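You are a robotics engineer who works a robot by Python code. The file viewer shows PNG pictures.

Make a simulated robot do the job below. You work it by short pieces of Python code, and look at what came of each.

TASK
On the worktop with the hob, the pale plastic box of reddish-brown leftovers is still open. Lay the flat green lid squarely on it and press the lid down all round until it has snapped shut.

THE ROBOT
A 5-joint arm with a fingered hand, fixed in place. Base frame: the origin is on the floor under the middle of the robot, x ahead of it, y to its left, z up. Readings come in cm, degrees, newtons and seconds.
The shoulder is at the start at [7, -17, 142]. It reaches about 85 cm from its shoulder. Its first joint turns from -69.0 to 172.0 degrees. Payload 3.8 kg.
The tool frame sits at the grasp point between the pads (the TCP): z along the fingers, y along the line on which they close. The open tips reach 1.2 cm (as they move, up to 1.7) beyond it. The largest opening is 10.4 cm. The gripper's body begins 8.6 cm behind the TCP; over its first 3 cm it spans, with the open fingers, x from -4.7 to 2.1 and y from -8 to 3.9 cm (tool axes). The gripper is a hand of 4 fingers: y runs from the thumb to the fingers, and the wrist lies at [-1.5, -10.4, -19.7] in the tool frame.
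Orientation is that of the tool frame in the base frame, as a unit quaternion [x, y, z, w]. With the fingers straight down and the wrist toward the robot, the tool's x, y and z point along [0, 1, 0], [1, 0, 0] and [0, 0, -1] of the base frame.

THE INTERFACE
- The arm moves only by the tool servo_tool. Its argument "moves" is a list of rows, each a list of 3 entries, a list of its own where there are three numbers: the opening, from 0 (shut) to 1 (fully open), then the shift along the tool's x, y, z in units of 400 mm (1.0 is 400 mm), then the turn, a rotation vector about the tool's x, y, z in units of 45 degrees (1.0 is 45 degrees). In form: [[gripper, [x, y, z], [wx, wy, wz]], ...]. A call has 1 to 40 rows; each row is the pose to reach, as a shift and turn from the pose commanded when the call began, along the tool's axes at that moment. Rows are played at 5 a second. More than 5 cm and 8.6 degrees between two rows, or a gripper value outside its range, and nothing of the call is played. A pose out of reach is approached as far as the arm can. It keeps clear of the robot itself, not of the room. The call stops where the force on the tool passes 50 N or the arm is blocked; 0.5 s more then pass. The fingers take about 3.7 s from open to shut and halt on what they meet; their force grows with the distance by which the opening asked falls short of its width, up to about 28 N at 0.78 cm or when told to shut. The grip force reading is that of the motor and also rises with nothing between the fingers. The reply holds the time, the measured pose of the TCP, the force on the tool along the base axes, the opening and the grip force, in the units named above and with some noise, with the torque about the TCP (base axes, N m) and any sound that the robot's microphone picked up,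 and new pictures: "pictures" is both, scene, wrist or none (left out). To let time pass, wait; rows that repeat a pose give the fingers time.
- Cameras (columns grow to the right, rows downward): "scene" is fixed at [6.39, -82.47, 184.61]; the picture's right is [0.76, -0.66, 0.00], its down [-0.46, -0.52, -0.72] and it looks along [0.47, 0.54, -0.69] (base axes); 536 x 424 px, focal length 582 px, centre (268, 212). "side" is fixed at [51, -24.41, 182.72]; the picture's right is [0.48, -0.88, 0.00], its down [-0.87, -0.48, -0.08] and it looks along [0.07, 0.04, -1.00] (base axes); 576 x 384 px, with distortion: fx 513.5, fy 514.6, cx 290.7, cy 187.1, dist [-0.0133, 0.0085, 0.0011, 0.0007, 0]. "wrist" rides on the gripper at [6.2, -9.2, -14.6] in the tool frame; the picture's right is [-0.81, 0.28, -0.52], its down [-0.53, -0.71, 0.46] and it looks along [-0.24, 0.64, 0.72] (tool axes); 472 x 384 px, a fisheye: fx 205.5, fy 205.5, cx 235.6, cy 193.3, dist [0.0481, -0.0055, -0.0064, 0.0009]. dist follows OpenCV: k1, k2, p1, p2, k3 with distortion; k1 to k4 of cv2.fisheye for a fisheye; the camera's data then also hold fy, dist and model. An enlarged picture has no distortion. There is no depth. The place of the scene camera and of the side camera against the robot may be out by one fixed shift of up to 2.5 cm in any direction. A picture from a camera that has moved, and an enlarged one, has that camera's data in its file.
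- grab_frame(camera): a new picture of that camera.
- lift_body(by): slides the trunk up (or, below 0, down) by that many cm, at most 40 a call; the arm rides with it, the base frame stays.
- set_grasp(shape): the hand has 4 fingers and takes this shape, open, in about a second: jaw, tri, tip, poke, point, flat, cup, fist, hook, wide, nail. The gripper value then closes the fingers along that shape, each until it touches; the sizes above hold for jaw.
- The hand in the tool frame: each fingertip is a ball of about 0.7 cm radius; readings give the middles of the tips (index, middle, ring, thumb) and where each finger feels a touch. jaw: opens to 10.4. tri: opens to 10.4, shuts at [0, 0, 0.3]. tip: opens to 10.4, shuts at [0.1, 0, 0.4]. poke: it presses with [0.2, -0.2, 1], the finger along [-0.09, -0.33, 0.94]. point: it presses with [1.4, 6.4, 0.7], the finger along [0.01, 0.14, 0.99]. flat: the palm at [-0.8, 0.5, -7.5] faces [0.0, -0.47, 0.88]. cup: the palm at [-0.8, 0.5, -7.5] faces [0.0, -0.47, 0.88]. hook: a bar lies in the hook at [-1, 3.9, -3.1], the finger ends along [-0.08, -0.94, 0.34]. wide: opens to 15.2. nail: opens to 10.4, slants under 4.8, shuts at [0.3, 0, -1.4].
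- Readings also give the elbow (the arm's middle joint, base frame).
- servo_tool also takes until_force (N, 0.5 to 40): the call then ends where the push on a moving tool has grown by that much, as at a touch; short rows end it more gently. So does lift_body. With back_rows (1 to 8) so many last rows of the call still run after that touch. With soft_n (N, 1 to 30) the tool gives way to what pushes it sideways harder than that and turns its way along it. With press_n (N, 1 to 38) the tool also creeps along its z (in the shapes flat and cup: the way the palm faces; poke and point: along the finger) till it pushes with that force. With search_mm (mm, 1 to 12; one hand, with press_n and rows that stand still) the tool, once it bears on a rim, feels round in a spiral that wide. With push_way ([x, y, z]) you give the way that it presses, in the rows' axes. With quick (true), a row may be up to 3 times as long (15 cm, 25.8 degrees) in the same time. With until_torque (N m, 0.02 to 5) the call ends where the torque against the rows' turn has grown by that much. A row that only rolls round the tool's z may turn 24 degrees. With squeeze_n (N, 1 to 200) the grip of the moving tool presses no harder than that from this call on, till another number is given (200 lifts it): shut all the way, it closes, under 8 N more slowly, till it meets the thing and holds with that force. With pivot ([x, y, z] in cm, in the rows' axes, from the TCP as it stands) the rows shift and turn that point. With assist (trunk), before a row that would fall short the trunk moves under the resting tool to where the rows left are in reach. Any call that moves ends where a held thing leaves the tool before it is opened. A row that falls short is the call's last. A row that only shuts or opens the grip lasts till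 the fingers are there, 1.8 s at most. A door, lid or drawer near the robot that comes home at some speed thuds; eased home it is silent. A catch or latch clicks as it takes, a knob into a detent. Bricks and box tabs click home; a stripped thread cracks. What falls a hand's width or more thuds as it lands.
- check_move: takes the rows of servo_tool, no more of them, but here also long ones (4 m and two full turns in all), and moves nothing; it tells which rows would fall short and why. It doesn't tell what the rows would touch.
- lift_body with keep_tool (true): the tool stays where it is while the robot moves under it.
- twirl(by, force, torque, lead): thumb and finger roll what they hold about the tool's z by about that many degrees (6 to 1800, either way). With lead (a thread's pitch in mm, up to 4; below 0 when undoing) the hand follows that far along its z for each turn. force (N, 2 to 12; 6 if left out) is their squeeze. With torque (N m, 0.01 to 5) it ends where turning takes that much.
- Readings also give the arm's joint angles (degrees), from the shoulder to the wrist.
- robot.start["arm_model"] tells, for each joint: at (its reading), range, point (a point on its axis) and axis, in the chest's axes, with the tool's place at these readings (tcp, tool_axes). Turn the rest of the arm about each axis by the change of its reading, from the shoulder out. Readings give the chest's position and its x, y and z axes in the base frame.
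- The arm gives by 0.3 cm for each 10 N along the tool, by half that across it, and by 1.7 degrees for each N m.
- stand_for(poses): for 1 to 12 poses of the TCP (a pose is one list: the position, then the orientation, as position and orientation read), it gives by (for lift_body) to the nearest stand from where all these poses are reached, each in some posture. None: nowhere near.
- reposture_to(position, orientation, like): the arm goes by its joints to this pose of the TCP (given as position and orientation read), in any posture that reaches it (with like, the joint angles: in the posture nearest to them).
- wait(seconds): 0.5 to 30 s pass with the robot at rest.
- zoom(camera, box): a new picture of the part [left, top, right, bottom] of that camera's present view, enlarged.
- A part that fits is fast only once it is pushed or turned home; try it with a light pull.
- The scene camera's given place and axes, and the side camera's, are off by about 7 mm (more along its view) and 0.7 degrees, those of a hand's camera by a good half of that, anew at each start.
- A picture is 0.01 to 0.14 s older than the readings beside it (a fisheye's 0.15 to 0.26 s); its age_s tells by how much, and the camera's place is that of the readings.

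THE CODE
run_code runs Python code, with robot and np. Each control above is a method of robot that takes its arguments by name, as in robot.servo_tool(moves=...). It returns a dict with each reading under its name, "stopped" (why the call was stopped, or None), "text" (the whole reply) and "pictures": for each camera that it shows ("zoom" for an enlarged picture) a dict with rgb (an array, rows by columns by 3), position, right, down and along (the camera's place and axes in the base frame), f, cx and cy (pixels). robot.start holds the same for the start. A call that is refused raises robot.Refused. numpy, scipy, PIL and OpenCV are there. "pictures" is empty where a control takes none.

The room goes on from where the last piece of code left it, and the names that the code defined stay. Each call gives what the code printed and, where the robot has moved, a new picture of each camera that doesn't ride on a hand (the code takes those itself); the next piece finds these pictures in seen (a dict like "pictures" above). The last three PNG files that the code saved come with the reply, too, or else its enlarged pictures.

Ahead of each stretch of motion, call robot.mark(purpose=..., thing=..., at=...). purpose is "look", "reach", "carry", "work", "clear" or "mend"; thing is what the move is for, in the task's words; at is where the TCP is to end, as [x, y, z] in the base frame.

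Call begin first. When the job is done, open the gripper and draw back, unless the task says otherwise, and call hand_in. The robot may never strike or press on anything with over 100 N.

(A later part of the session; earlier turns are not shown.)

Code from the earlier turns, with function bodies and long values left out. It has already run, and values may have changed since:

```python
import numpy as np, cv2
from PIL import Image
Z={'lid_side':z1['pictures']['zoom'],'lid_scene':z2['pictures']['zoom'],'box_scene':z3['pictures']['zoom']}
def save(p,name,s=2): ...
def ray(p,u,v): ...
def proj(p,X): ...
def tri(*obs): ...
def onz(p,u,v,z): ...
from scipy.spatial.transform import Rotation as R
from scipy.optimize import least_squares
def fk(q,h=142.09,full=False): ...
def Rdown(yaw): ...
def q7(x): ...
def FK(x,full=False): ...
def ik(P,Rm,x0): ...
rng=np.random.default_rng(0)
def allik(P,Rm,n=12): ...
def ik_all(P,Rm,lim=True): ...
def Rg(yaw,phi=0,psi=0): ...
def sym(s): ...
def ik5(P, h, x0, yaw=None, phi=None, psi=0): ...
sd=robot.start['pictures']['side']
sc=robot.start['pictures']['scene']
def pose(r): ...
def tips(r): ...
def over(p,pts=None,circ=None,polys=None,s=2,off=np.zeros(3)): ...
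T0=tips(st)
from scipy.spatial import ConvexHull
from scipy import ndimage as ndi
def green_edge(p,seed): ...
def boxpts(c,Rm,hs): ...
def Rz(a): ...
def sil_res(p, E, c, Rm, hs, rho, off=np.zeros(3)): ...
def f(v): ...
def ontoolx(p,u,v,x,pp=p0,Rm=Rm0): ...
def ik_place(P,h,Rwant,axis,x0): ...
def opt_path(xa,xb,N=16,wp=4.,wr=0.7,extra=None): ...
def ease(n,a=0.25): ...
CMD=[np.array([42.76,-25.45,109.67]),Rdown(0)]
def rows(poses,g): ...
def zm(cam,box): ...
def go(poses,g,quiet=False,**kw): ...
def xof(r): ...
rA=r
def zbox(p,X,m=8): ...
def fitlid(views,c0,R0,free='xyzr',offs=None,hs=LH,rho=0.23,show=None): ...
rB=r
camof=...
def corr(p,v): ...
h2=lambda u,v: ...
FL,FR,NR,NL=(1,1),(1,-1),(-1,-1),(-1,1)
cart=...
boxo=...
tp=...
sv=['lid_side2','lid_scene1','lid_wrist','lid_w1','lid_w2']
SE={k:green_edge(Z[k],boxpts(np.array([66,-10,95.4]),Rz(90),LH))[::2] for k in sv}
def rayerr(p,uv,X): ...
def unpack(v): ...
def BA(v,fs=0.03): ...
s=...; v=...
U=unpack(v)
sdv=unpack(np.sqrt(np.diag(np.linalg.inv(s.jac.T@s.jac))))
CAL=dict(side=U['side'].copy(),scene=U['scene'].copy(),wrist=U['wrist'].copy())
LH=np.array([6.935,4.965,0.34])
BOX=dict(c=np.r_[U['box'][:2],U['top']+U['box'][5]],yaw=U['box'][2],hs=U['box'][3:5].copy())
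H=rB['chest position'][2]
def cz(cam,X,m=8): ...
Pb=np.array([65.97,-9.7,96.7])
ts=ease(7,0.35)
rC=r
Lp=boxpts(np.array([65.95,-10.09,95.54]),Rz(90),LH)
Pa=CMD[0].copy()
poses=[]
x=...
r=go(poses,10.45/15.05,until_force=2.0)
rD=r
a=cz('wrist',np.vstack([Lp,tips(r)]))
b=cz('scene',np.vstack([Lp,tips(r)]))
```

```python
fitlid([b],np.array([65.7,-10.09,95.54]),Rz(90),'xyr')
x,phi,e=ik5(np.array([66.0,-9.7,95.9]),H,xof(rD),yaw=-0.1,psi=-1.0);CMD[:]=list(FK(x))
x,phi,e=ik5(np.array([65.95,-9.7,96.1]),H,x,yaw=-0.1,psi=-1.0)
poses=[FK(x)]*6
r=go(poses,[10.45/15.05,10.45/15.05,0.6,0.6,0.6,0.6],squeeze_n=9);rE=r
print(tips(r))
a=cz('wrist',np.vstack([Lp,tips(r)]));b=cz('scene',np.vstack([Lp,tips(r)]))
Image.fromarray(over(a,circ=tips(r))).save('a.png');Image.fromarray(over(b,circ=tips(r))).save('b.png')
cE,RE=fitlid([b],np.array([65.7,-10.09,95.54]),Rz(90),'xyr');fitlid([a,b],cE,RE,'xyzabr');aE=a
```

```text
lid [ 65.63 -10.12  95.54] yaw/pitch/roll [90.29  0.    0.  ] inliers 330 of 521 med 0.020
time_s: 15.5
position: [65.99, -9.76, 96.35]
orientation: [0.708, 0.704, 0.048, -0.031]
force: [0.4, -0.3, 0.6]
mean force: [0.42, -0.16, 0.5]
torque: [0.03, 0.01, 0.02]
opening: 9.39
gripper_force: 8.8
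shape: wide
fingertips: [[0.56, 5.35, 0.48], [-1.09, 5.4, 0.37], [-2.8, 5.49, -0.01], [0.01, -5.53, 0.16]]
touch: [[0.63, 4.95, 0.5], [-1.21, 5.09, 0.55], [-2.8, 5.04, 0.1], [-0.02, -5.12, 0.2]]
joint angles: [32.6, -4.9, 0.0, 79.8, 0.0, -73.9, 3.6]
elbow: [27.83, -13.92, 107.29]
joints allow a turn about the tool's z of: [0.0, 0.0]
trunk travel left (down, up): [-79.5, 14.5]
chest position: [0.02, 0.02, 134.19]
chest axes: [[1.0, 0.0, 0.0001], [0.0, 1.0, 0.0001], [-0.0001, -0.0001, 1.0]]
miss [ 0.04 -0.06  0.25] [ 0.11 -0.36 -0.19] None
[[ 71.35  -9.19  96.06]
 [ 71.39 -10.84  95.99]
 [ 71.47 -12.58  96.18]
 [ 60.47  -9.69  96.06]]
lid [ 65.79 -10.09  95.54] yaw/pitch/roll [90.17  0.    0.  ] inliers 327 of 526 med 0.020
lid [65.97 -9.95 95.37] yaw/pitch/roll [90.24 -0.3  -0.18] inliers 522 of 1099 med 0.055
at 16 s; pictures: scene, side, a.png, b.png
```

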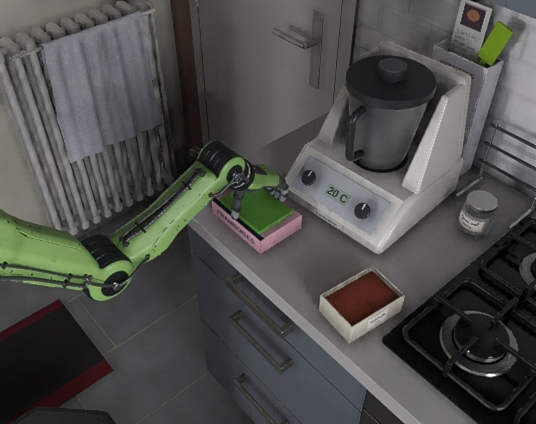

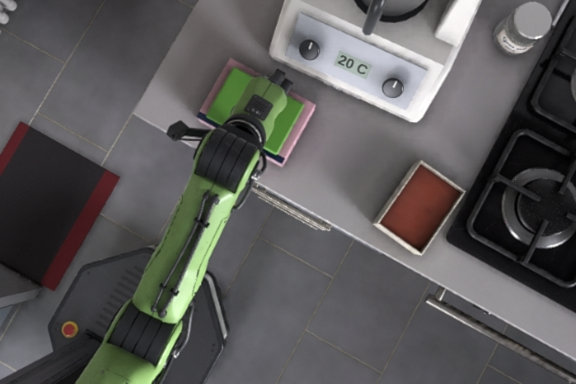

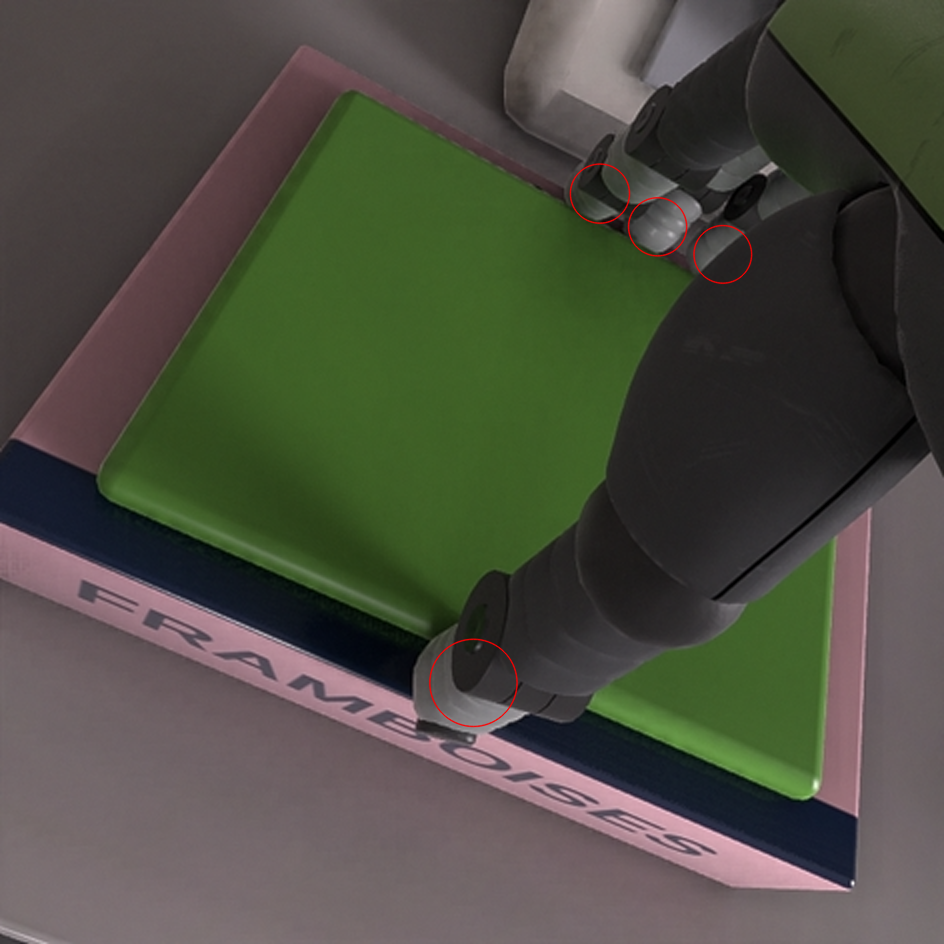

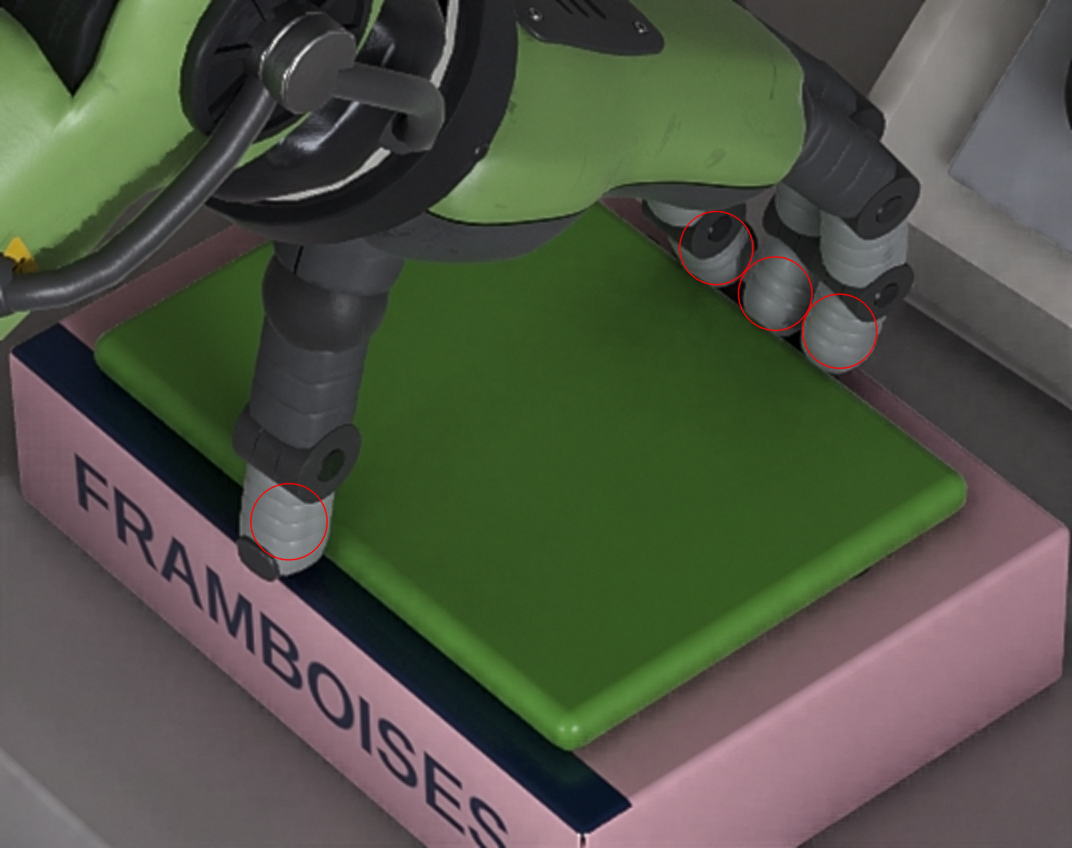

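```python
pE,RhE=pose(rE)
cL=np.array([65.88,-10.07,95.58]);RL=Rz(90.2)
G=dict(t=RhE.T@(cL-pE),R=RhE.T@RL)
RB=Rz(BOX['yaw']);exb,eyb=RB[:,0],RB[:,1]
def lid_target(tau,dz=0,u=0.45,dx=0,dyaw=0):
    Rl=Rz(dyaw)@RB@R.from_euler('x',tau,degrees=True).as_matrix()
    piv=BOX['c']-eyb*BOX['hs'][1]+exb*dx+[0,0,dz]
    return piv-Rl@np.array([0,-LH[1]+u,-LH[2]]),Rl
def tool_from_lid(c,Rl):
    Rt=Rl@G['R'].T;return c-Rt@G['t'],Rt
def place_ik(h,x0,**kw):
    def f(y):
        p,r_=FK(np.r_[y[:5],h]);P,M=tool_from_lid(*lid_target(y[5],**kw));return np.r_[p-P,(r_-M).ravel()*20]
    s=least_squares(f,np.r_[x0[:5],23.]);return np.r_[s.x[:5],h],s.x[5],np.linalg.norm(s.fun)
xb,tau,e=place_ik(H,np.array([57,24,38,-90,80.]),dz=1.3);print(xb,tau,e,FK(xb,True))
print(place_ik(H,xb,dz=0))
xa=x.copy();Pa=FK(xa)[0];Pb=FK(xb)[0]
def ik_pos(P,xref):
    def f(y): return np.r_[(FK(np.r_[y,xref[5]])[0]-P)*50,(FK(np.r_[y,xref[5]])[1]-FK(xref)[1]).ravel()*10,(y-xref[:5])*0.01]
    return np.r_[least_squares(f,xref[:5]).x,xref[5]]
def bez(Ps,t):
    Ps=np.array(Ps,float)
    while len(Ps)>1: Ps=Ps[:-1]*(1-t)+Ps[1:]*t
    return Ps[0]
sm=lambda t:(lambda s:s*s*(3-2*s))(np.clip(t,0,1))
ctrl=[Pa,Pa+[0,0,4],Pa+[0,-2,9],Pb+[0,3,5],Pb+[0,0,2],Pb]
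path=[]
for t in ease(26,0.2):
    w=sm((t-0.1)/0.8);path.append(ik_pos(bez(ctrl,t),xa+(xb-xa)*w))
for xx in path:
    p,M=FK(xx);C=boxpts(p+M@G['t'],M@G['R'],LH)
    print(xx[:5],p,'lid zmin %.1f xmax %.1f'%(C[:,2].min(),C[:,0].max()),R.from_matrix(M@G['R']).as_euler('ZYX',degrees=True))
poses=[FK(xx) for xx in path]
print(robot.check_move(moves=rows(poses,0.6))['text'])
```

```text
[ 60.47  24.55  34.43 -89.12  79.59 134.19] 25.079917853608386 1.8384775699139806e-06 (array([ 65.17, -43.63, 100.15]), array([[ 0.98, -0.12,  0.16],
       [-0.17, -0.91,  0.38],
       [ 0.1 , -0.4 , -0.91]]), array([[  6.96, -10.01, 134.2 ],
       [  6.96, -16.93, 134.2 ],
       [ 35.3 , -31.04, 121.57],
       [ 61.82, -41.45, 122.16],
       [ 62.12, -42.78, 116.83]]))
(array([ 60.57,  24.35,  31.68, -86.5 ,  79.74, 134.19]), np.float64(25.23638887196464), np.float64(1.8384775653398712e-06))
[ 32.91  -4.93  79.39 -74.15   3.52] [65.95 -9.7  96.19] lid zmin 95.0 xmax 70.9 [90.39  0.11  0.36]
[ 33.05  -4.94  79.73 -74.63   3.53] [65.95 -9.71 96.47] lid zmin 95.3 xmax 70.9 [90.39  0.1   0.36]
[ 33.3   -4.92  80.28 -75.43   3.56] [65.95 -9.75 96.94] lid zmin 95.8 xmax 70.8 [90.38  0.12  0.36]
[ 33.66  -4.81  81.07 -76.58   3.59] [65.95 -9.9  97.61] lid zmin 96.4 xmax 70.8 [90.33  0.2   0.36]
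[ 34.15  -4.49  82.08 -78.1    3.72] [ 65.94 -10.29  98.46] lid zmin 97.3 xmax 70.8 [90.08  0.41  0.4 ]
[ 35.01  -3.73  82.88 -80.3    5.01] [ 65.92 -11.07  99.41] lid zmin 98.2 xmax 70.9 [88.72  0.31  1.03]
[ 36.17  -2.52  83.21 -82.92   7.62] [ 65.9  -12.24 100.29] lid zmin 99.0 xmax 71.2 [86.04 -0.14  2.32]
[ 37.55  -0.87  83.06 -85.81  11.36] [ 65.86 -13.83 101.1 ] lid zmin 99.5 xmax 71.5 [82.06 -0.76  4.16]
[ 39.07   1.18  82.4  -88.75  16.06] [ 65.81 -15.8  101.8 ] lid zmin 100.0 xmax 72.0 [76.84 -1.38  6.37]
[ 40.67   3.54  81.21 -91.59  21.53] [ 65.76 -18.1  102.4 ] lid zmin 100.3 xmax 72.4 [70.47 -1.87  8.81]
[ 42.32   6.13  79.45 -94.16  27.61] [ 65.7  -20.69 102.87] lid zmin 100.6 xmax 72.9 [63.09 -2.15 11.29]
[ 43.98   8.83  77.09 -96.35  34.14] [ 65.63 -23.47 103.22] lid zmin 100.7 xmax 73.2 [54.9  -2.2  13.68]
[ 45.66  11.53  74.13 -98.04  40.94] [ 65.56 -26.35 103.44] lid zmin 100.8 xmax 73.5 [46.15 -2.06 15.88]
[ 47.39  14.11  70.56 -99.2   47.84] [ 65.49 -29.25 103.53] lid zmin 100.8 xmax 73.5 [37.12 -1.78 17.81]
[ 49.2   16.49  66.41 -99.76  54.63] [ 65.42 -32.06 103.5 ] lid zmin 100.7 xmax 73.4 [28.13 -1.42 19.49]
[ 51.1   18.58  61.75 -99.74  61.09] [ 65.36 -34.7  103.35] lid zmin 100.5 xmax 73.1 [19.51 -1.04 20.92]
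[ 53.08  20.35  56.72 -99.13  66.98] [ 65.3  -37.08 103.1 ] lid zmin 100.2 xmax 72.7 [11.58 -0.67 22.15]
[ 55.1   21.79  51.51 -97.98  72.06] [ 65.26 -39.13 102.76] lid zmin 99.8 xmax 72.2 [ 4.68 -0.35 23.2 ]
[ 57.01  22.91  46.44 -96.37  76.07] [ 65.22 -40.81 102.35] lid zmin 99.3 xmax 71.9 [-0.85 -0.11 24.06]
[ 58.65  23.72  41.94 -94.49  78.76] [ 65.19 -42.07 101.88] lid zmin 98.8 xmax 72.2 [-4.69  0.03 24.69]
[ 59.78  24.25  38.45 -92.54  79.87] [ 65.18 -42.94 101.37] lid zmin 98.3 xmax 72.3 [-6.53  0.06 25.02]
[ 60.27  24.5   36.45 -90.99  79.67] [ 65.17 -43.38 100.92] lid zmin 97.9 xmax 72.3 [-6.65  0.04 25.05]
[ 60.45  24.58  35.35 -90.04  79.57] [ 65.17 -43.56 100.58] lid zmin 97.5 xmax 72.3 [-6.65  0.02 25.06]
[ 60.48  24.58  34.78 -89.49  79.57] [ 65.17 -43.62 100.33] lid zmin 97.3 xmax 72.3 [-6.65  0.01 25.07]
[ 60.48  24.56  34.51 -89.21  79.58] [ 65.17 -43.63 100.19] lid zmin 97.1 xmax 72.3 [-6.65  0.   25.08]
[ 60.47  24.55  34.43 -89.12  79.59] [ 65.17 -43.63 100.15] lid zmin 97.1 xmax 72.3 [-6.65 -0.   25.08]
every row is in reach
fingertips at the last pose, as now bent (base frame): [[65.1, -48.6, 97.7], [63.4, -48.4, 97.5], [61.7, -48.3, 97.7], [65.8, -38.6, 102.3]]
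at 16 s; pictures: scene, side
```

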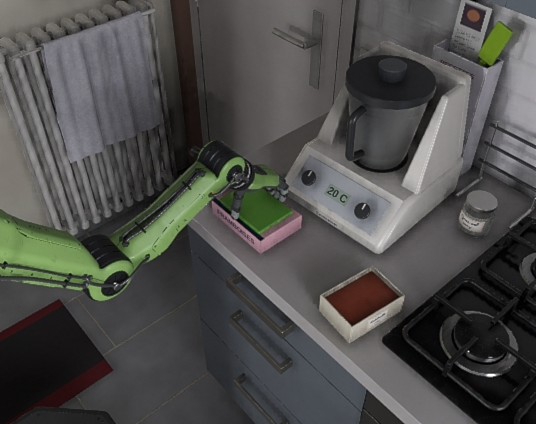

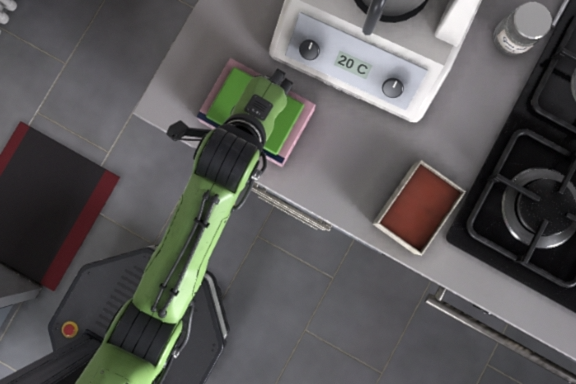

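```python
robot.mark(purpose='carry',thing='flat green lid',at=[65.2,-43.6,98.9])
lift=[ik_pos(Pa+[0,0,2.5*t],xa) for t in ease(5,0.45)]
r=go([FK(xx) for xx in lift],0.6);rF=r
def lidpose(r):
    p,M=pose(r);return p+M@G['t'],M@G['R']
c,Rl=lidpose(r);print(c,R.from_matrix(Rl).as_euler('ZYX',degrees=True))
Lp=boxpts(c,Rl,LH)
a=cz('wrist',np.vstack([Lp,tips(r)]));b=cz('scene',np.vstack([Lp,tips(r)]))
Image.fromarray(over(a,circ=tips(r))).save('a.png');Image.fromarray(over(b,circ=tips(r))).save('b.png')
fitlid([b],c,Rl,'xyr');
def inhand(a,r):
    c,Rl=fitlid([a],*lidpose(r),'xyzabr');p,M=pose(r);print('  in hand',M.T@(c-p),np.degrees(R.from_matrix(G['R'].T@M.T@Rl).as_rotvec()))
inhand(aE,rE);inhand(a,r)
```

```text
time_s: 16.8
position: [65.85, -9.89, 98.56]
orientation: [0.707, 0.704, 0.048, -0.031]
force: [0.4, -0.2, -0.5]
torque: [-0.01, -0.03, 0.0]
opening: 9.47
gripper_force: 9.1
shape: wide
fingertips: [[0.59, 5.33, 0.39], [-1.09, 5.4, 0.37], [-2.81, 5.33, 0.0], [0.03, -5.69, 0.26]]
touch: [[0.64, 4.86, 0.54], [-1.08, 4.89, 0.32], [-2.74, 4.87, 0.11], [0.07, -5.07, 0.28]]
joint angles: [33.8, -4.9, 0.0, 82.7, 0.0, -78.0, 3.7]
elbow: [28.21, -14.12, 107.56]
joints allow a turn about the tool's z of: [0.0, 0.0]
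trunk travel left (down, up): [-79.5, 14.5]
chest position: [0.04, 0.02, 134.19]
chest axes: [[1.0, 0.0, -0.0001], [0.0, 1.0, 0.0001], [0.0001, -0.0001, 1.0]]
miss [-0.1  -0.19 -0.04] [ 0.03 -0.37 -0.17] None
[ 65.74 -10.2   97.79] [90.28 -0.   -0.01]
lid [ 65.66 -10.09  97.79] yaw/pitch/roll [91.29 -0.   -0.01] inliers 259 of 521 med 0.052
lid [65.99 -9.97 95.36] yaw/pitch/roll [90.38 -0.59 -0.14] inliers 314 of 573 med 0.036
  in hand [-0.31 -0.03  0.96] [-0.14 -0.59  0.18]
lid [ 65.86 -10.14  97.7 ] yaw/pitch/roll [89.88  1.45  0.66] inliers 280 of 576 med 0.054
  in hand [-0.34 -0.01  0.83] [ 0.67  1.45 -0.4 ]
at 17 s; pictures: scene, side, a.png, b.png
```

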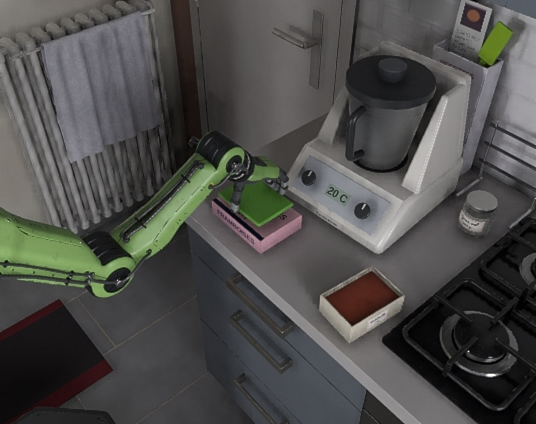

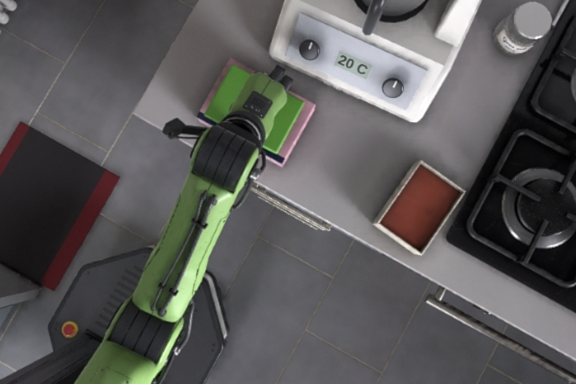

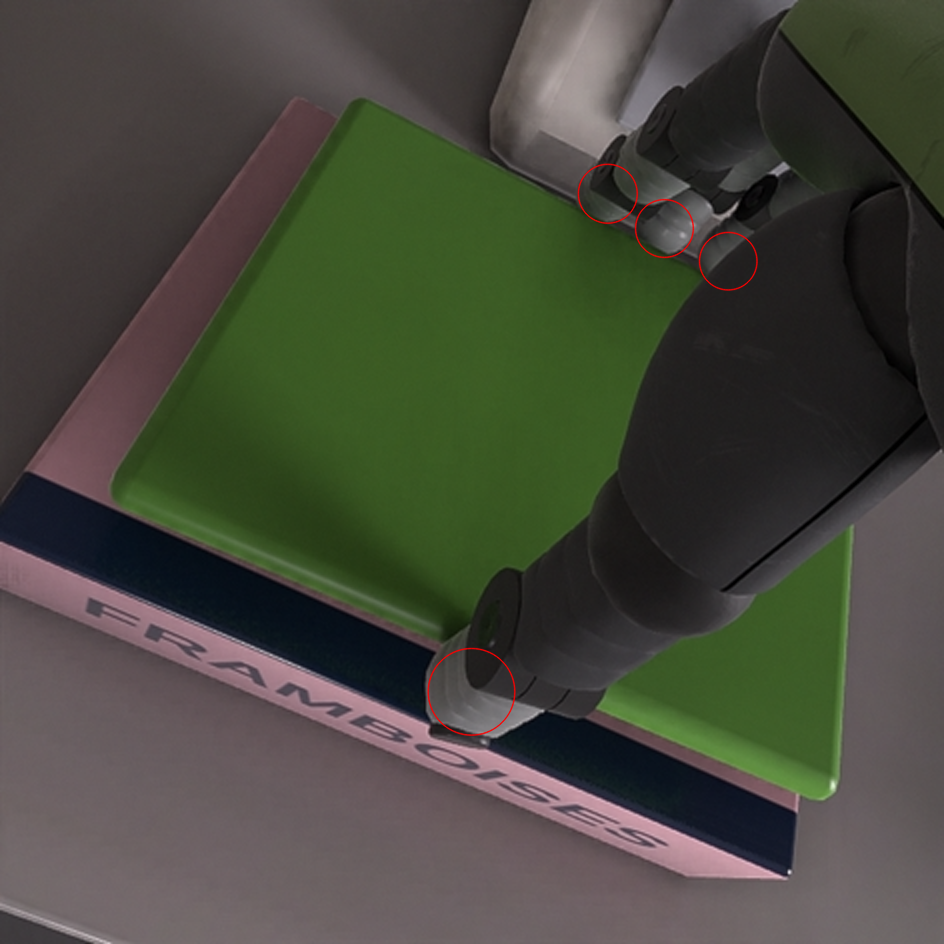

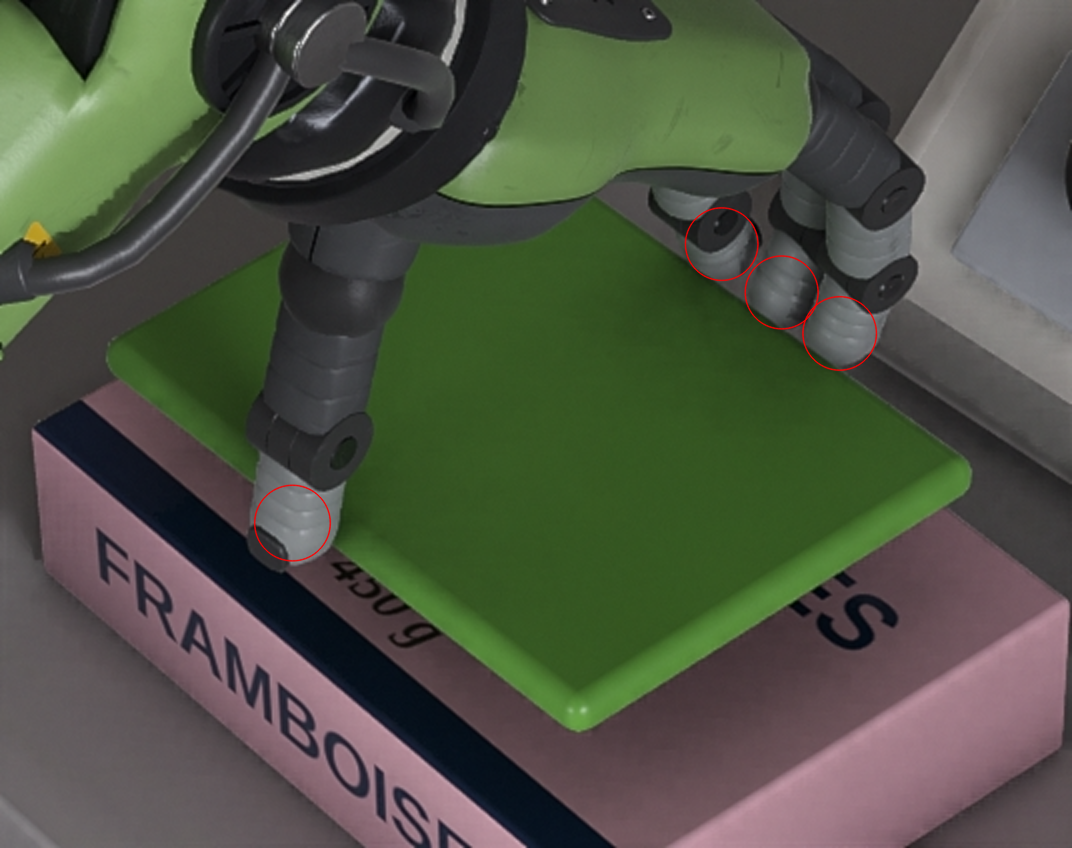

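```python
xb,tau,e=place_ik(H,xb,dz=1.5)
xa=lift[-1];Pa=FK(xa)[0];Pb=FK(xb)[0]
ctrl=[Pa,Pa+[0,-2,3],Pa+[0,-8,5],Pb+[0,3,4.5],Pb+[0,0,2],Pb]
path=[ik_pos(bez(ctrl,t),xa+(xb-xa)*sm(t/0.93)) for t in ease(24,0.2)]
r=go([FK(xx) for xx in path],0.6);rG=r
def look(r,c=None,Rl=None,wrist=True):
    if c is None: c,Rl=lidpose(r)
    Bp=boxpts(BOX['c']-[0,0,2.4],RB,np.r_[BOX['hs'],2.4]);X=np.vstack([boxpts(c,Rl,LH),Bp])
    V=[cz('side',X,6),cz('scene',X,6)]+([cz('wrist',X,6)] if wrist else [])
    for p,n in zip(V,'abc'): Image.fromarray(over(p,pts=Bp[1::2])).save(n+'.png')
    return V
V=look(r);VG=V
c,Rl=lidpose(r);print(c,R.from_matrix(Rl).as_euler('ZYX',degrees=True))
fitlid(V[:2],c,Rl,'xyzabr');inhand(V[2],r)
```

```text
time_s: 21.9
position: [65.06, -43.73, 100.45]
orientation: [0.975, -0.073, 0.065, -0.2]
force: [-0.5, 0.1, 0.5]
torque: [-0.01, 0.03, -0.02]
opening: 9.42
gripper_force: 8.7
shape: wide
fingertips: [[0.57, 5.33, 0.51], [-1.13, 5.4, 0.39], [-2.68, 5.35, 0.0], [0.03, -5.69, 0.26]]
touch: [[0.58, 4.81, 0.61], [-1.08, 4.78, 0.38], [-2.8, 4.93, 0.12], [0.02, -5.14, 0.32]]
joint angles: [60.1, 24.7, 0.0, 35.8, 0.0, -90.0, 79.5]
elbow: [35.25, -31.14, 121.34]
joints allow a turn about the tool's z of: [0.0, 0.0]
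trunk travel left (down, up): [-79.5, 14.5]
chest position: [0.04, 0.0, 134.19]
chest axes: [[1.0, 0.0, -0.0001], [0.0, 1.0, 0.0003], [0.0001, -0.0003, 1.0]]
miss [-0.11 -0.1   0.1 ] [-0.16  0.04  0.02] None
[ 64.8  -43.27  99.8 ] [-6.62  0.02 24.9 ]
lid [ 64.88 -43.2   99.85] yaw/pitch/roll [-5.81  0.73 24.25] inliers 314 of 825 med 0.414
lid [ 66.82 -42.73 110.92] yaw/pitch/roll [-15.61 -27.27  72.78] inliers 213 of 835 med 0.094
  in hand [ 2.58 -5.3  -8.89] [ 44.72 -25.21  15.1 ]
at 22 s; pictures: scene, side, a.png, b.png, c.png
```

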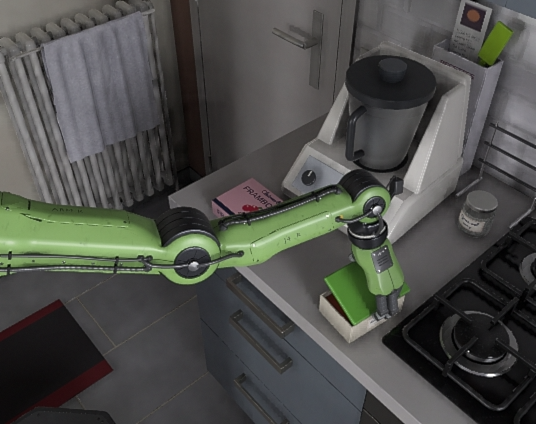

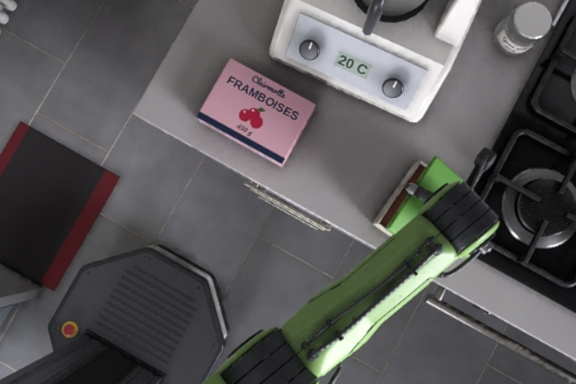

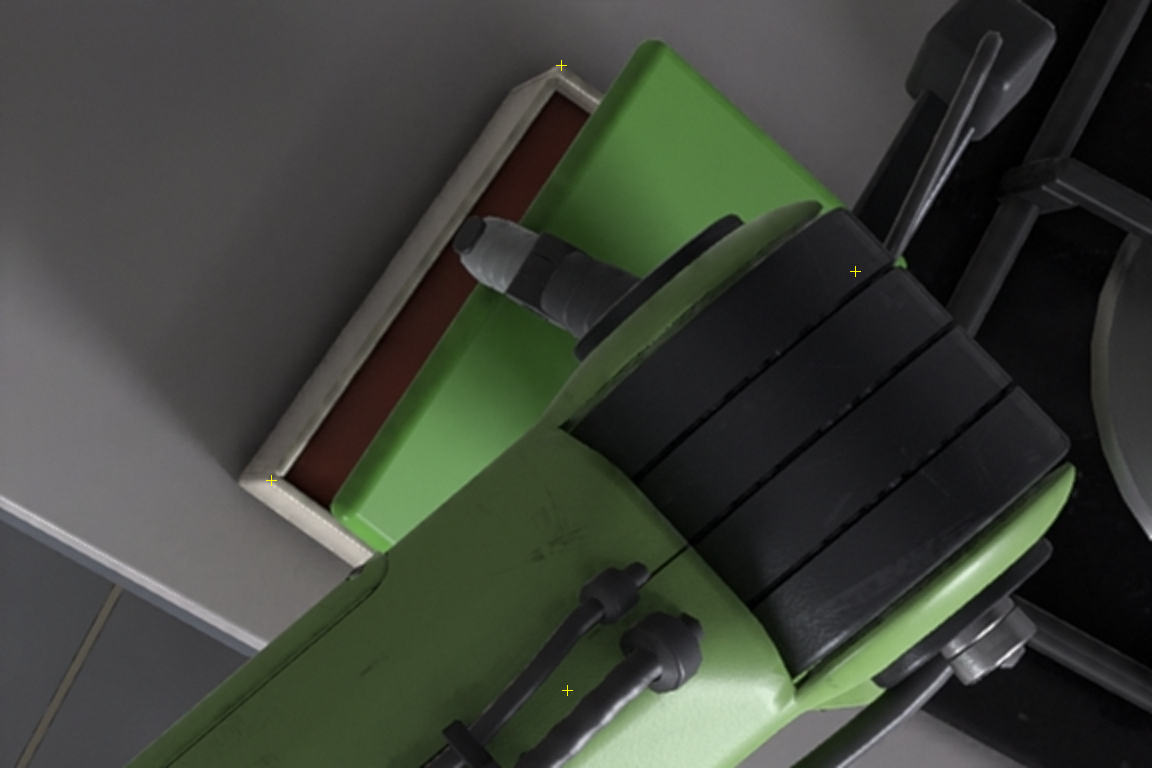

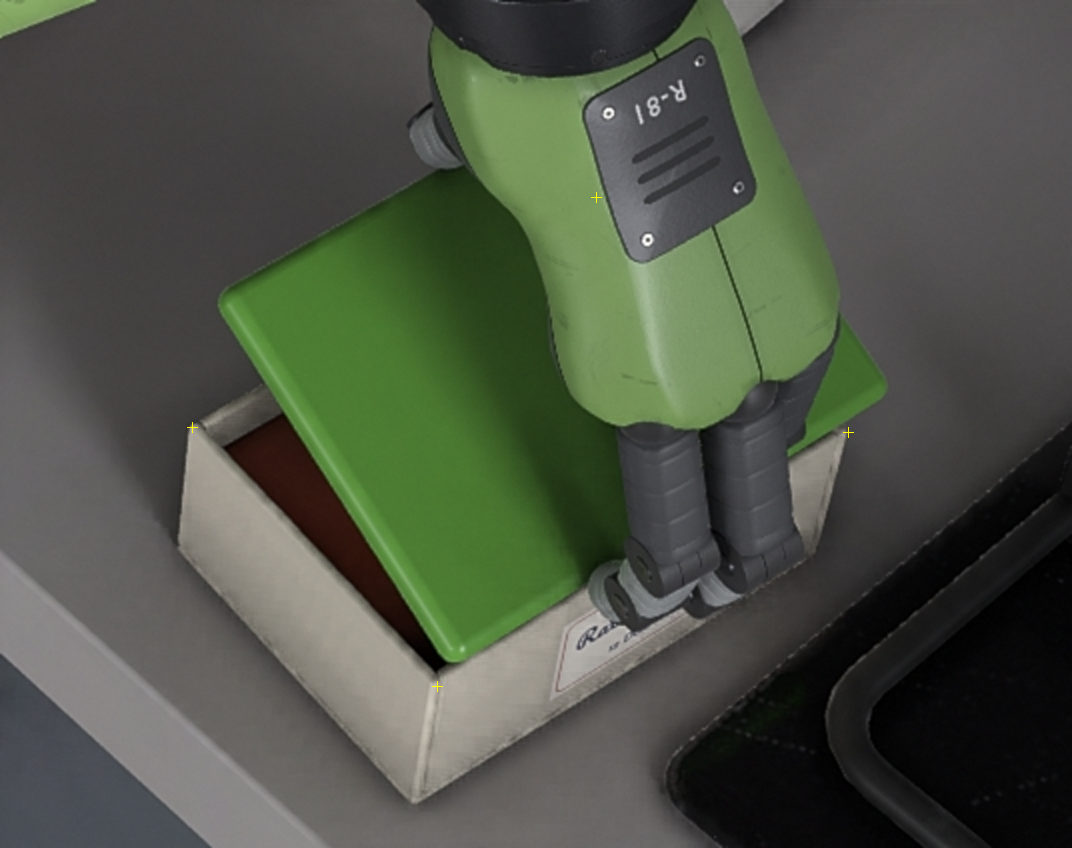

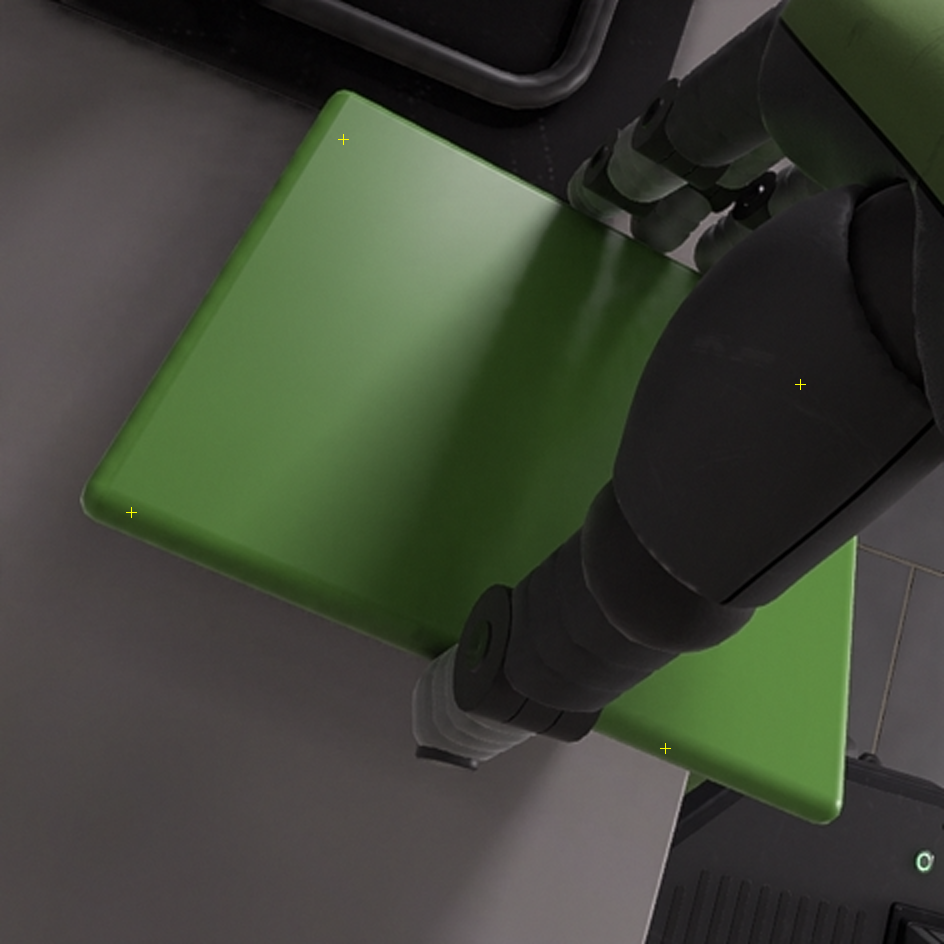

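```python
def edge_search(p,Upts,Nrm,rad,green=False,minst=2.0):
    im=cv2.GaussianBlur(p['rgb'].astype(np.float32),(0,0),0.8);h,w=im.shape[:2]
    ss=np.arange(-rad-3,rad+3.01,0.25);out=[]
    for u,n in zip(Upts,Nrm):
        t=np.array([-n[1],n[0]]);P=u+ss[:,None]*n
        if P.min()<2 or P[:,0].max()>w-3 or P[:,1].max()>h-3: continue
        pr=np.mean([np.stack([ndi.map_coordinates(im[...,k],[(P+j*t)[:,1],(P+j*t)[:,0]],order=1) for k in range(3)],1) for j in (-1.5,0,1.5)],0)
        d=ndi.gaussian_filter1d(pr,2,axis=0,order=1)*4
        if green:
            g=pr[:,1]-.5*(pr[:,0]+pr[:,2]);sc_=-(d[:,1]-.5*(d[:,0]+d[:,2]))
        else: sc_=np.linalg.norm(d,axis=1)
        k=12+np.argmax(sc_[12:-12])
        if sc_[k]<minst or k in (12,len(ss)-13): continue
        if green:
            if g[k+11]>10 or g[k-11]<15 or pr[k-11,1]<1.3*pr[k-11,0]: continue
        wv=np.clip(sc_[k-6:k+7]-0.6*sc_[k],0,None)
        out.append(u+n*(wv@ss[k-6:k+7])/wv.sum())
    return np.array(out).reshape(-1,2)
def box_edges(b,cam):
    x,y,z,yaw,a,bb,w,ht=b;Rm=Rz(yaw);P=lambda u,v,d=0:np.array([x,y,z-d])+Rm@[u,v,0];k=.85
    if cam=='side': return [(P(a,-k*bb),P(a,k*bb)),(P(-k*a,-bb),P(k*a,-bb)),(P(-a+w,-k*bb),P(-a+w,k*bb)),(P(-k*a,bb-w),P(k*a,bb-w)),(P(-a,-k*bb,ht),P(-a,k*bb,ht)),(P(-k*a,bb,ht),P(k*a,bb,ht))]
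    return [(P(a,-k*bb),P(a,k*bb)),(P(-k*a,bb),P(k*a,bb)),(P(-a+w,-k*bb),P(-a+w,k*bb)),(P(-k*a,-bb+w),P(k*a,-bb+w)),(P(-a,-k*bb,ht),P(-a,k*bb,ht)),(P(-k*a,-bb,ht),P(k*a,-bb,ht)),(P(-a,bb,.5),P(-a,bb,ht-.5)),(P(a,-bb,.5),P(a,-bb,ht-.5))]
def line_res(p,E,A,Bq):
    n=np.cross(A-p['position'],Bq-p['position']);n/=np.linalg.norm(n)
    D=((E[:,0]-p['cx'])/p['f'])[:,None]*p['right']+((E[:,1]-p['cy'])/p['f'])[:,None]*p['down']+p['along']
    return D@n*(((A+Bq)/2-p['position'])@p['along'])
BV={'side':corr(Z['box_side_ref'],CAL['side']),'scene':corr(Z['box_scene_ref'],CAL['scene'])}
bv=np.r_[BOX['c'],BOX['yaw'],BOX['hs'],0.3,4.81,0]
for rad in (4,2.5):
    EE={}
    for cam,p in BV.items():
        EE[cam]=[]
        for A,Bq in box_edges(bv[:8],cam):
            u=proj(p,np.linspace(A,Bq,30));t=u[-1]-u[0];t/=np.linalg.norm(t)
            EE[cam].append(edge_search(p,u,[np.array([-t[1],t[0]])]*30,rad))
    def f(v,sep=False):
        o=[line_res(p,E,A+(cam=='scene')*v[8]*p['right'],Bq+(cam=='scene')*v[8]*p['right']) for cam,p in BV.items() for E,(A,Bq) in zip(EE[cam],box_edges(v[:8],cam))]
        return o if sep else np.concatenate(o)
    bv=least_squares(f,bv,loss='cauchy',f_scale=0.03).x
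    print(np.round(bv,3).tolist(),[round(float(np.median(e)),3) for e in f(bv,True)])
sph=rng.normal(size=(300,3));sph/=np.linalg.norm(sph,axis=1)[:,None]
def lid_edges(p,c,Rl,hs,rho,rad):
    X=(boxpts(c,Rl,hs-rho)[:,None]+rho*sph).reshape(-1,3);u=proj(p,X);hv=u[ConvexHull(u).vertices];hv=np.vstack([hv,hv[:1]])
    s_=np.r_[0,np.cumsum(np.linalg.norm(np.diff(hv,axis=0),axis=1))];I=lambda t:np.c_[np.interp(t%s_[-1],s_,hv[:,0]),np.interp(t%s_[-1],s_,hv[:,1])]
    tt=np.arange(0,s_[-1],3.);T=I(tt+1)-I(tt-1);T/=np.linalg.norm(T,axis=1)[:,None]
    return edge_search(p,I(tt),np.c_[T[:,1],-T[:,0]],rad,True)
def fit2(views,c,Rl,free='xyzabr',size=False,show=None,rads=(12,5,3),rho=0.25,quiet=False):
    idx=['xyzabr'.index(k) for k in free];hs=LH.copy()
    for rad,fs in zip(rads,(0.1,0.04,0.02)):
        Es=[lid_edges(p,c,Rl,hs,rho,rad) for p in views]
        def un(v):
            w=np.zeros(6);w[idx]=v[:len(idx)];return c+w[:3],R.from_rotvec(np.radians(w[3:])).as_matrix()@Rl,(hs+v[-3:] if size else hs)
        f=lambda v:np.concatenate([sil_res(p,E,*un(v),rho) for p,E in zip(views,Es) if len(E)])
        s=least_squares(f,np.zeros(len(idx)+3*size),loss='cauchy',f_scale=fs);c,Rl,hs=un(s.x)
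    if not quiet: print('lid in box frame',RB.T@(c-BOX['c']),'ypr',R.from_matrix(RB.T@Rl).as_euler('ZYX',degrees=True),'n',[len(E) for E in Es],'med %.3f'%np.median(np.abs(s.fun)),np.round(hs,3).tolist() if size else '')
    if show:
        ims=[]
        for p,E in zip(views,Es):
            im=p['rgb'].copy()
            if len(E):
                for u,e in zip(E,sil_res(p,E,c,Rl,hs,rho)): im[int(round(u[1])),int(round(u[0]))]=(255,255,0) if abs(e)<0.04 else (255,0,0)
            ims.append(cv2.copyMakeBorder(im,0,480-im.shape[0],0,0,0))
        Image.fromarray(np.hstack(ims)).save(show)
    return c,Rl
BOX=dict(c=bv[:3].copy(),yaw=bv[3],hs=bv[4:6].copy());RB=Rz(BOX['yaw']);exb,eyb=RB[:,0],RB[:,1]
CAL['scene'][0]-=bv[8];V[1]['position']=V[1]['position']-bv[8]*V[1]['right']
print('predicted',RB.T@(c-BOX['c']))
fit2(V[:2],c,Rl);fit2(V[:2],c,Rl,size=True);fit2(V[2:],c,Rl);fit2(V,c,Rl,size=True,show='a.png');
```

```text
[64.942, -42.506, 95.967, -6.705, 6.564, 4.566, 0.26, 4.875, 0.006] [0.004, 0.012, -0.005, -0.001, 0.0, -0.01, -0.007, 0.022, 0.004, -0.003, -0.0, -0.003, -0.002, 0.006]
[64.941, -42.506, 95.969, -6.707, 6.563, 4.567, 0.26, 4.877, 0.005] [0.005, 0.011, -0.005, -0.0, -0.0, -0.01, -0.01, 0.022, 0.005, -0.005, -0.001, -0.003, -0.002, 0.006]
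predicted [-0.05 -0.78  3.83]
lid in box frame [ 0.07 -0.62  3.81] ypr [ 0.91  0.22 24.65] n [139, 180] med 0.012 
lid in box frame [ 0.04 -0.7   3.87] ypr [ 0.91  0.8  24.73] n [138, 179] med 0.005 [6.897, 4.97, 0.497]
lid in box frame [ 0.17 -0.69  3.92] ypr [ 1.04  0.83 25.18] n [201] med 0.004 
lid in box frame [ 0.13 -0.66  3.73] ypr [ 0.97  1.09 24.71] n [139, 182, 194] med 0.009 [6.978, 4.947, 0.422]
at 22 s; pictures: a.png
```

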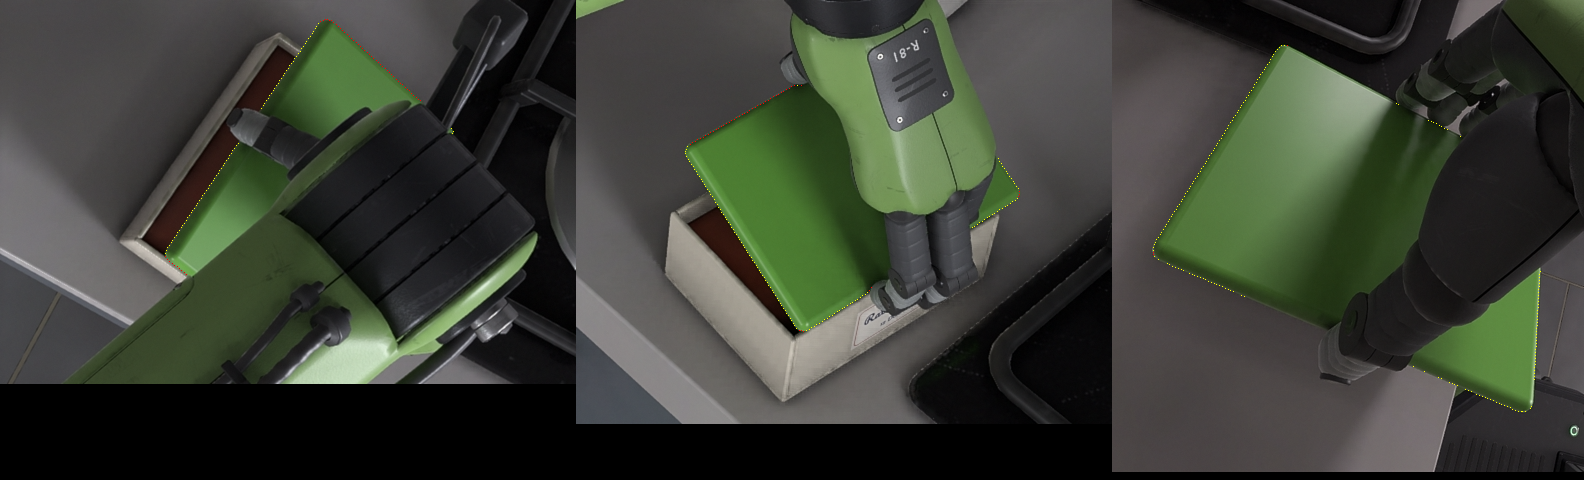

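```python
sets=[([corr(Z['lid_side2'],CAL['side']),corr(Z['lid_scene1'],CAL['scene']),corr(Z['e1'],CAL['scene'])],np.array([65.93,-10.09,95.5]),Rz(89.9)),(V[:2],*fit2(V[:2],c,Rl)),(V[2:],*fit2(V[2:],c,Rl))]
for k in ('lid_wrist','lid_w1','lid_w2'):
    p=corr(Z[k],CAL['wrist']);sets.append(([p],*fit2([p],np.array([65.93,-10.09,95.5]),Rz(89.9))))
hs=LH.copy();rho=.25
for rad in (8,4):
    Es=[[lid_edges(p,c_,R_,hs,rho,rad) for p in vs] for vs,c_,R_ in sets]
    def un(v): return [(vs,c_+v[4+6*i:7+6*i],R.from_rotvec(np.radians(v[7+6*i:10+6*i])).as_matrix()@R_) for i,(vs,c_,R_) in enumerate(sets)]
    f=lambda v:np.concatenate([sil_res(p,E,c_,R_,v[:3],v[3]) for (vs,c_,R_),EE_ in zip(un(v),Es) for p,E in zip(vs,EE_)])
    s=least_squares(f,np.r_[hs,rho,np.zeros(6*len(sets))],loss='cauchy',f_scale=0.02);hs,rho=s.x[:3],s.x[3];sets=un(s.x)
    print(np.round(s.x[:4],3).tolist(),np.median(np.abs(s.fun)))
for vs,c_,R_ in sets: print(c_,R.from_matrix(R_).as_euler('ZYX',degrees=True))
a=zm('scene',[318,268,368,332]);save(a,'a.png')
b=zm('side',[378,205,420,245]);save(b,'b.png')
```

```text
lid in box frame [ 0.07 -0.62  3.81] ypr [ 0.91  0.22 24.65] n [139, 180] med 0.012 
lid in box frame [ 0.17 -0.69  3.92] ypr [ 1.04  0.83 25.18] n [201] med 0.004 
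lid in box frame [-2.83 32.29 -0.29] ypr [96.57 -0.03 -0.07] n [276] med 0.002 
lid in box frame [-2.74 32.37 -0.35] ypr [96.68  0.12  0.33] n [230] med 0.002 
lid in box frame [-2.86 32.35 -0.37] ypr [96.59  0.02  0.31] n [215] med 0.003 
[6.981, 4.996, 0.465, 0.436] 0.0031636692529287413
[6.981, 4.996, 0.465, 0.435] 0.003130627310684919
[ 65.96 -10.06  95.52] [89.9   0.11  0.07]
[ 64.9  -43.17  99.82] [-5.81  0.78 23.94]
[ 65.01 -43.21  99.84] [-5.76  0.46 25.32]
[ 66.07 -10.06  95.51] [89.93 -0.08  0.23]
[ 66.04 -10.06  95.48] [89.98  0.09  0.23]
[ 65.92 -10.07  95.5 ] [89.88  0.01  0.28]
at 22 s; pictures: a.png, b.png
```

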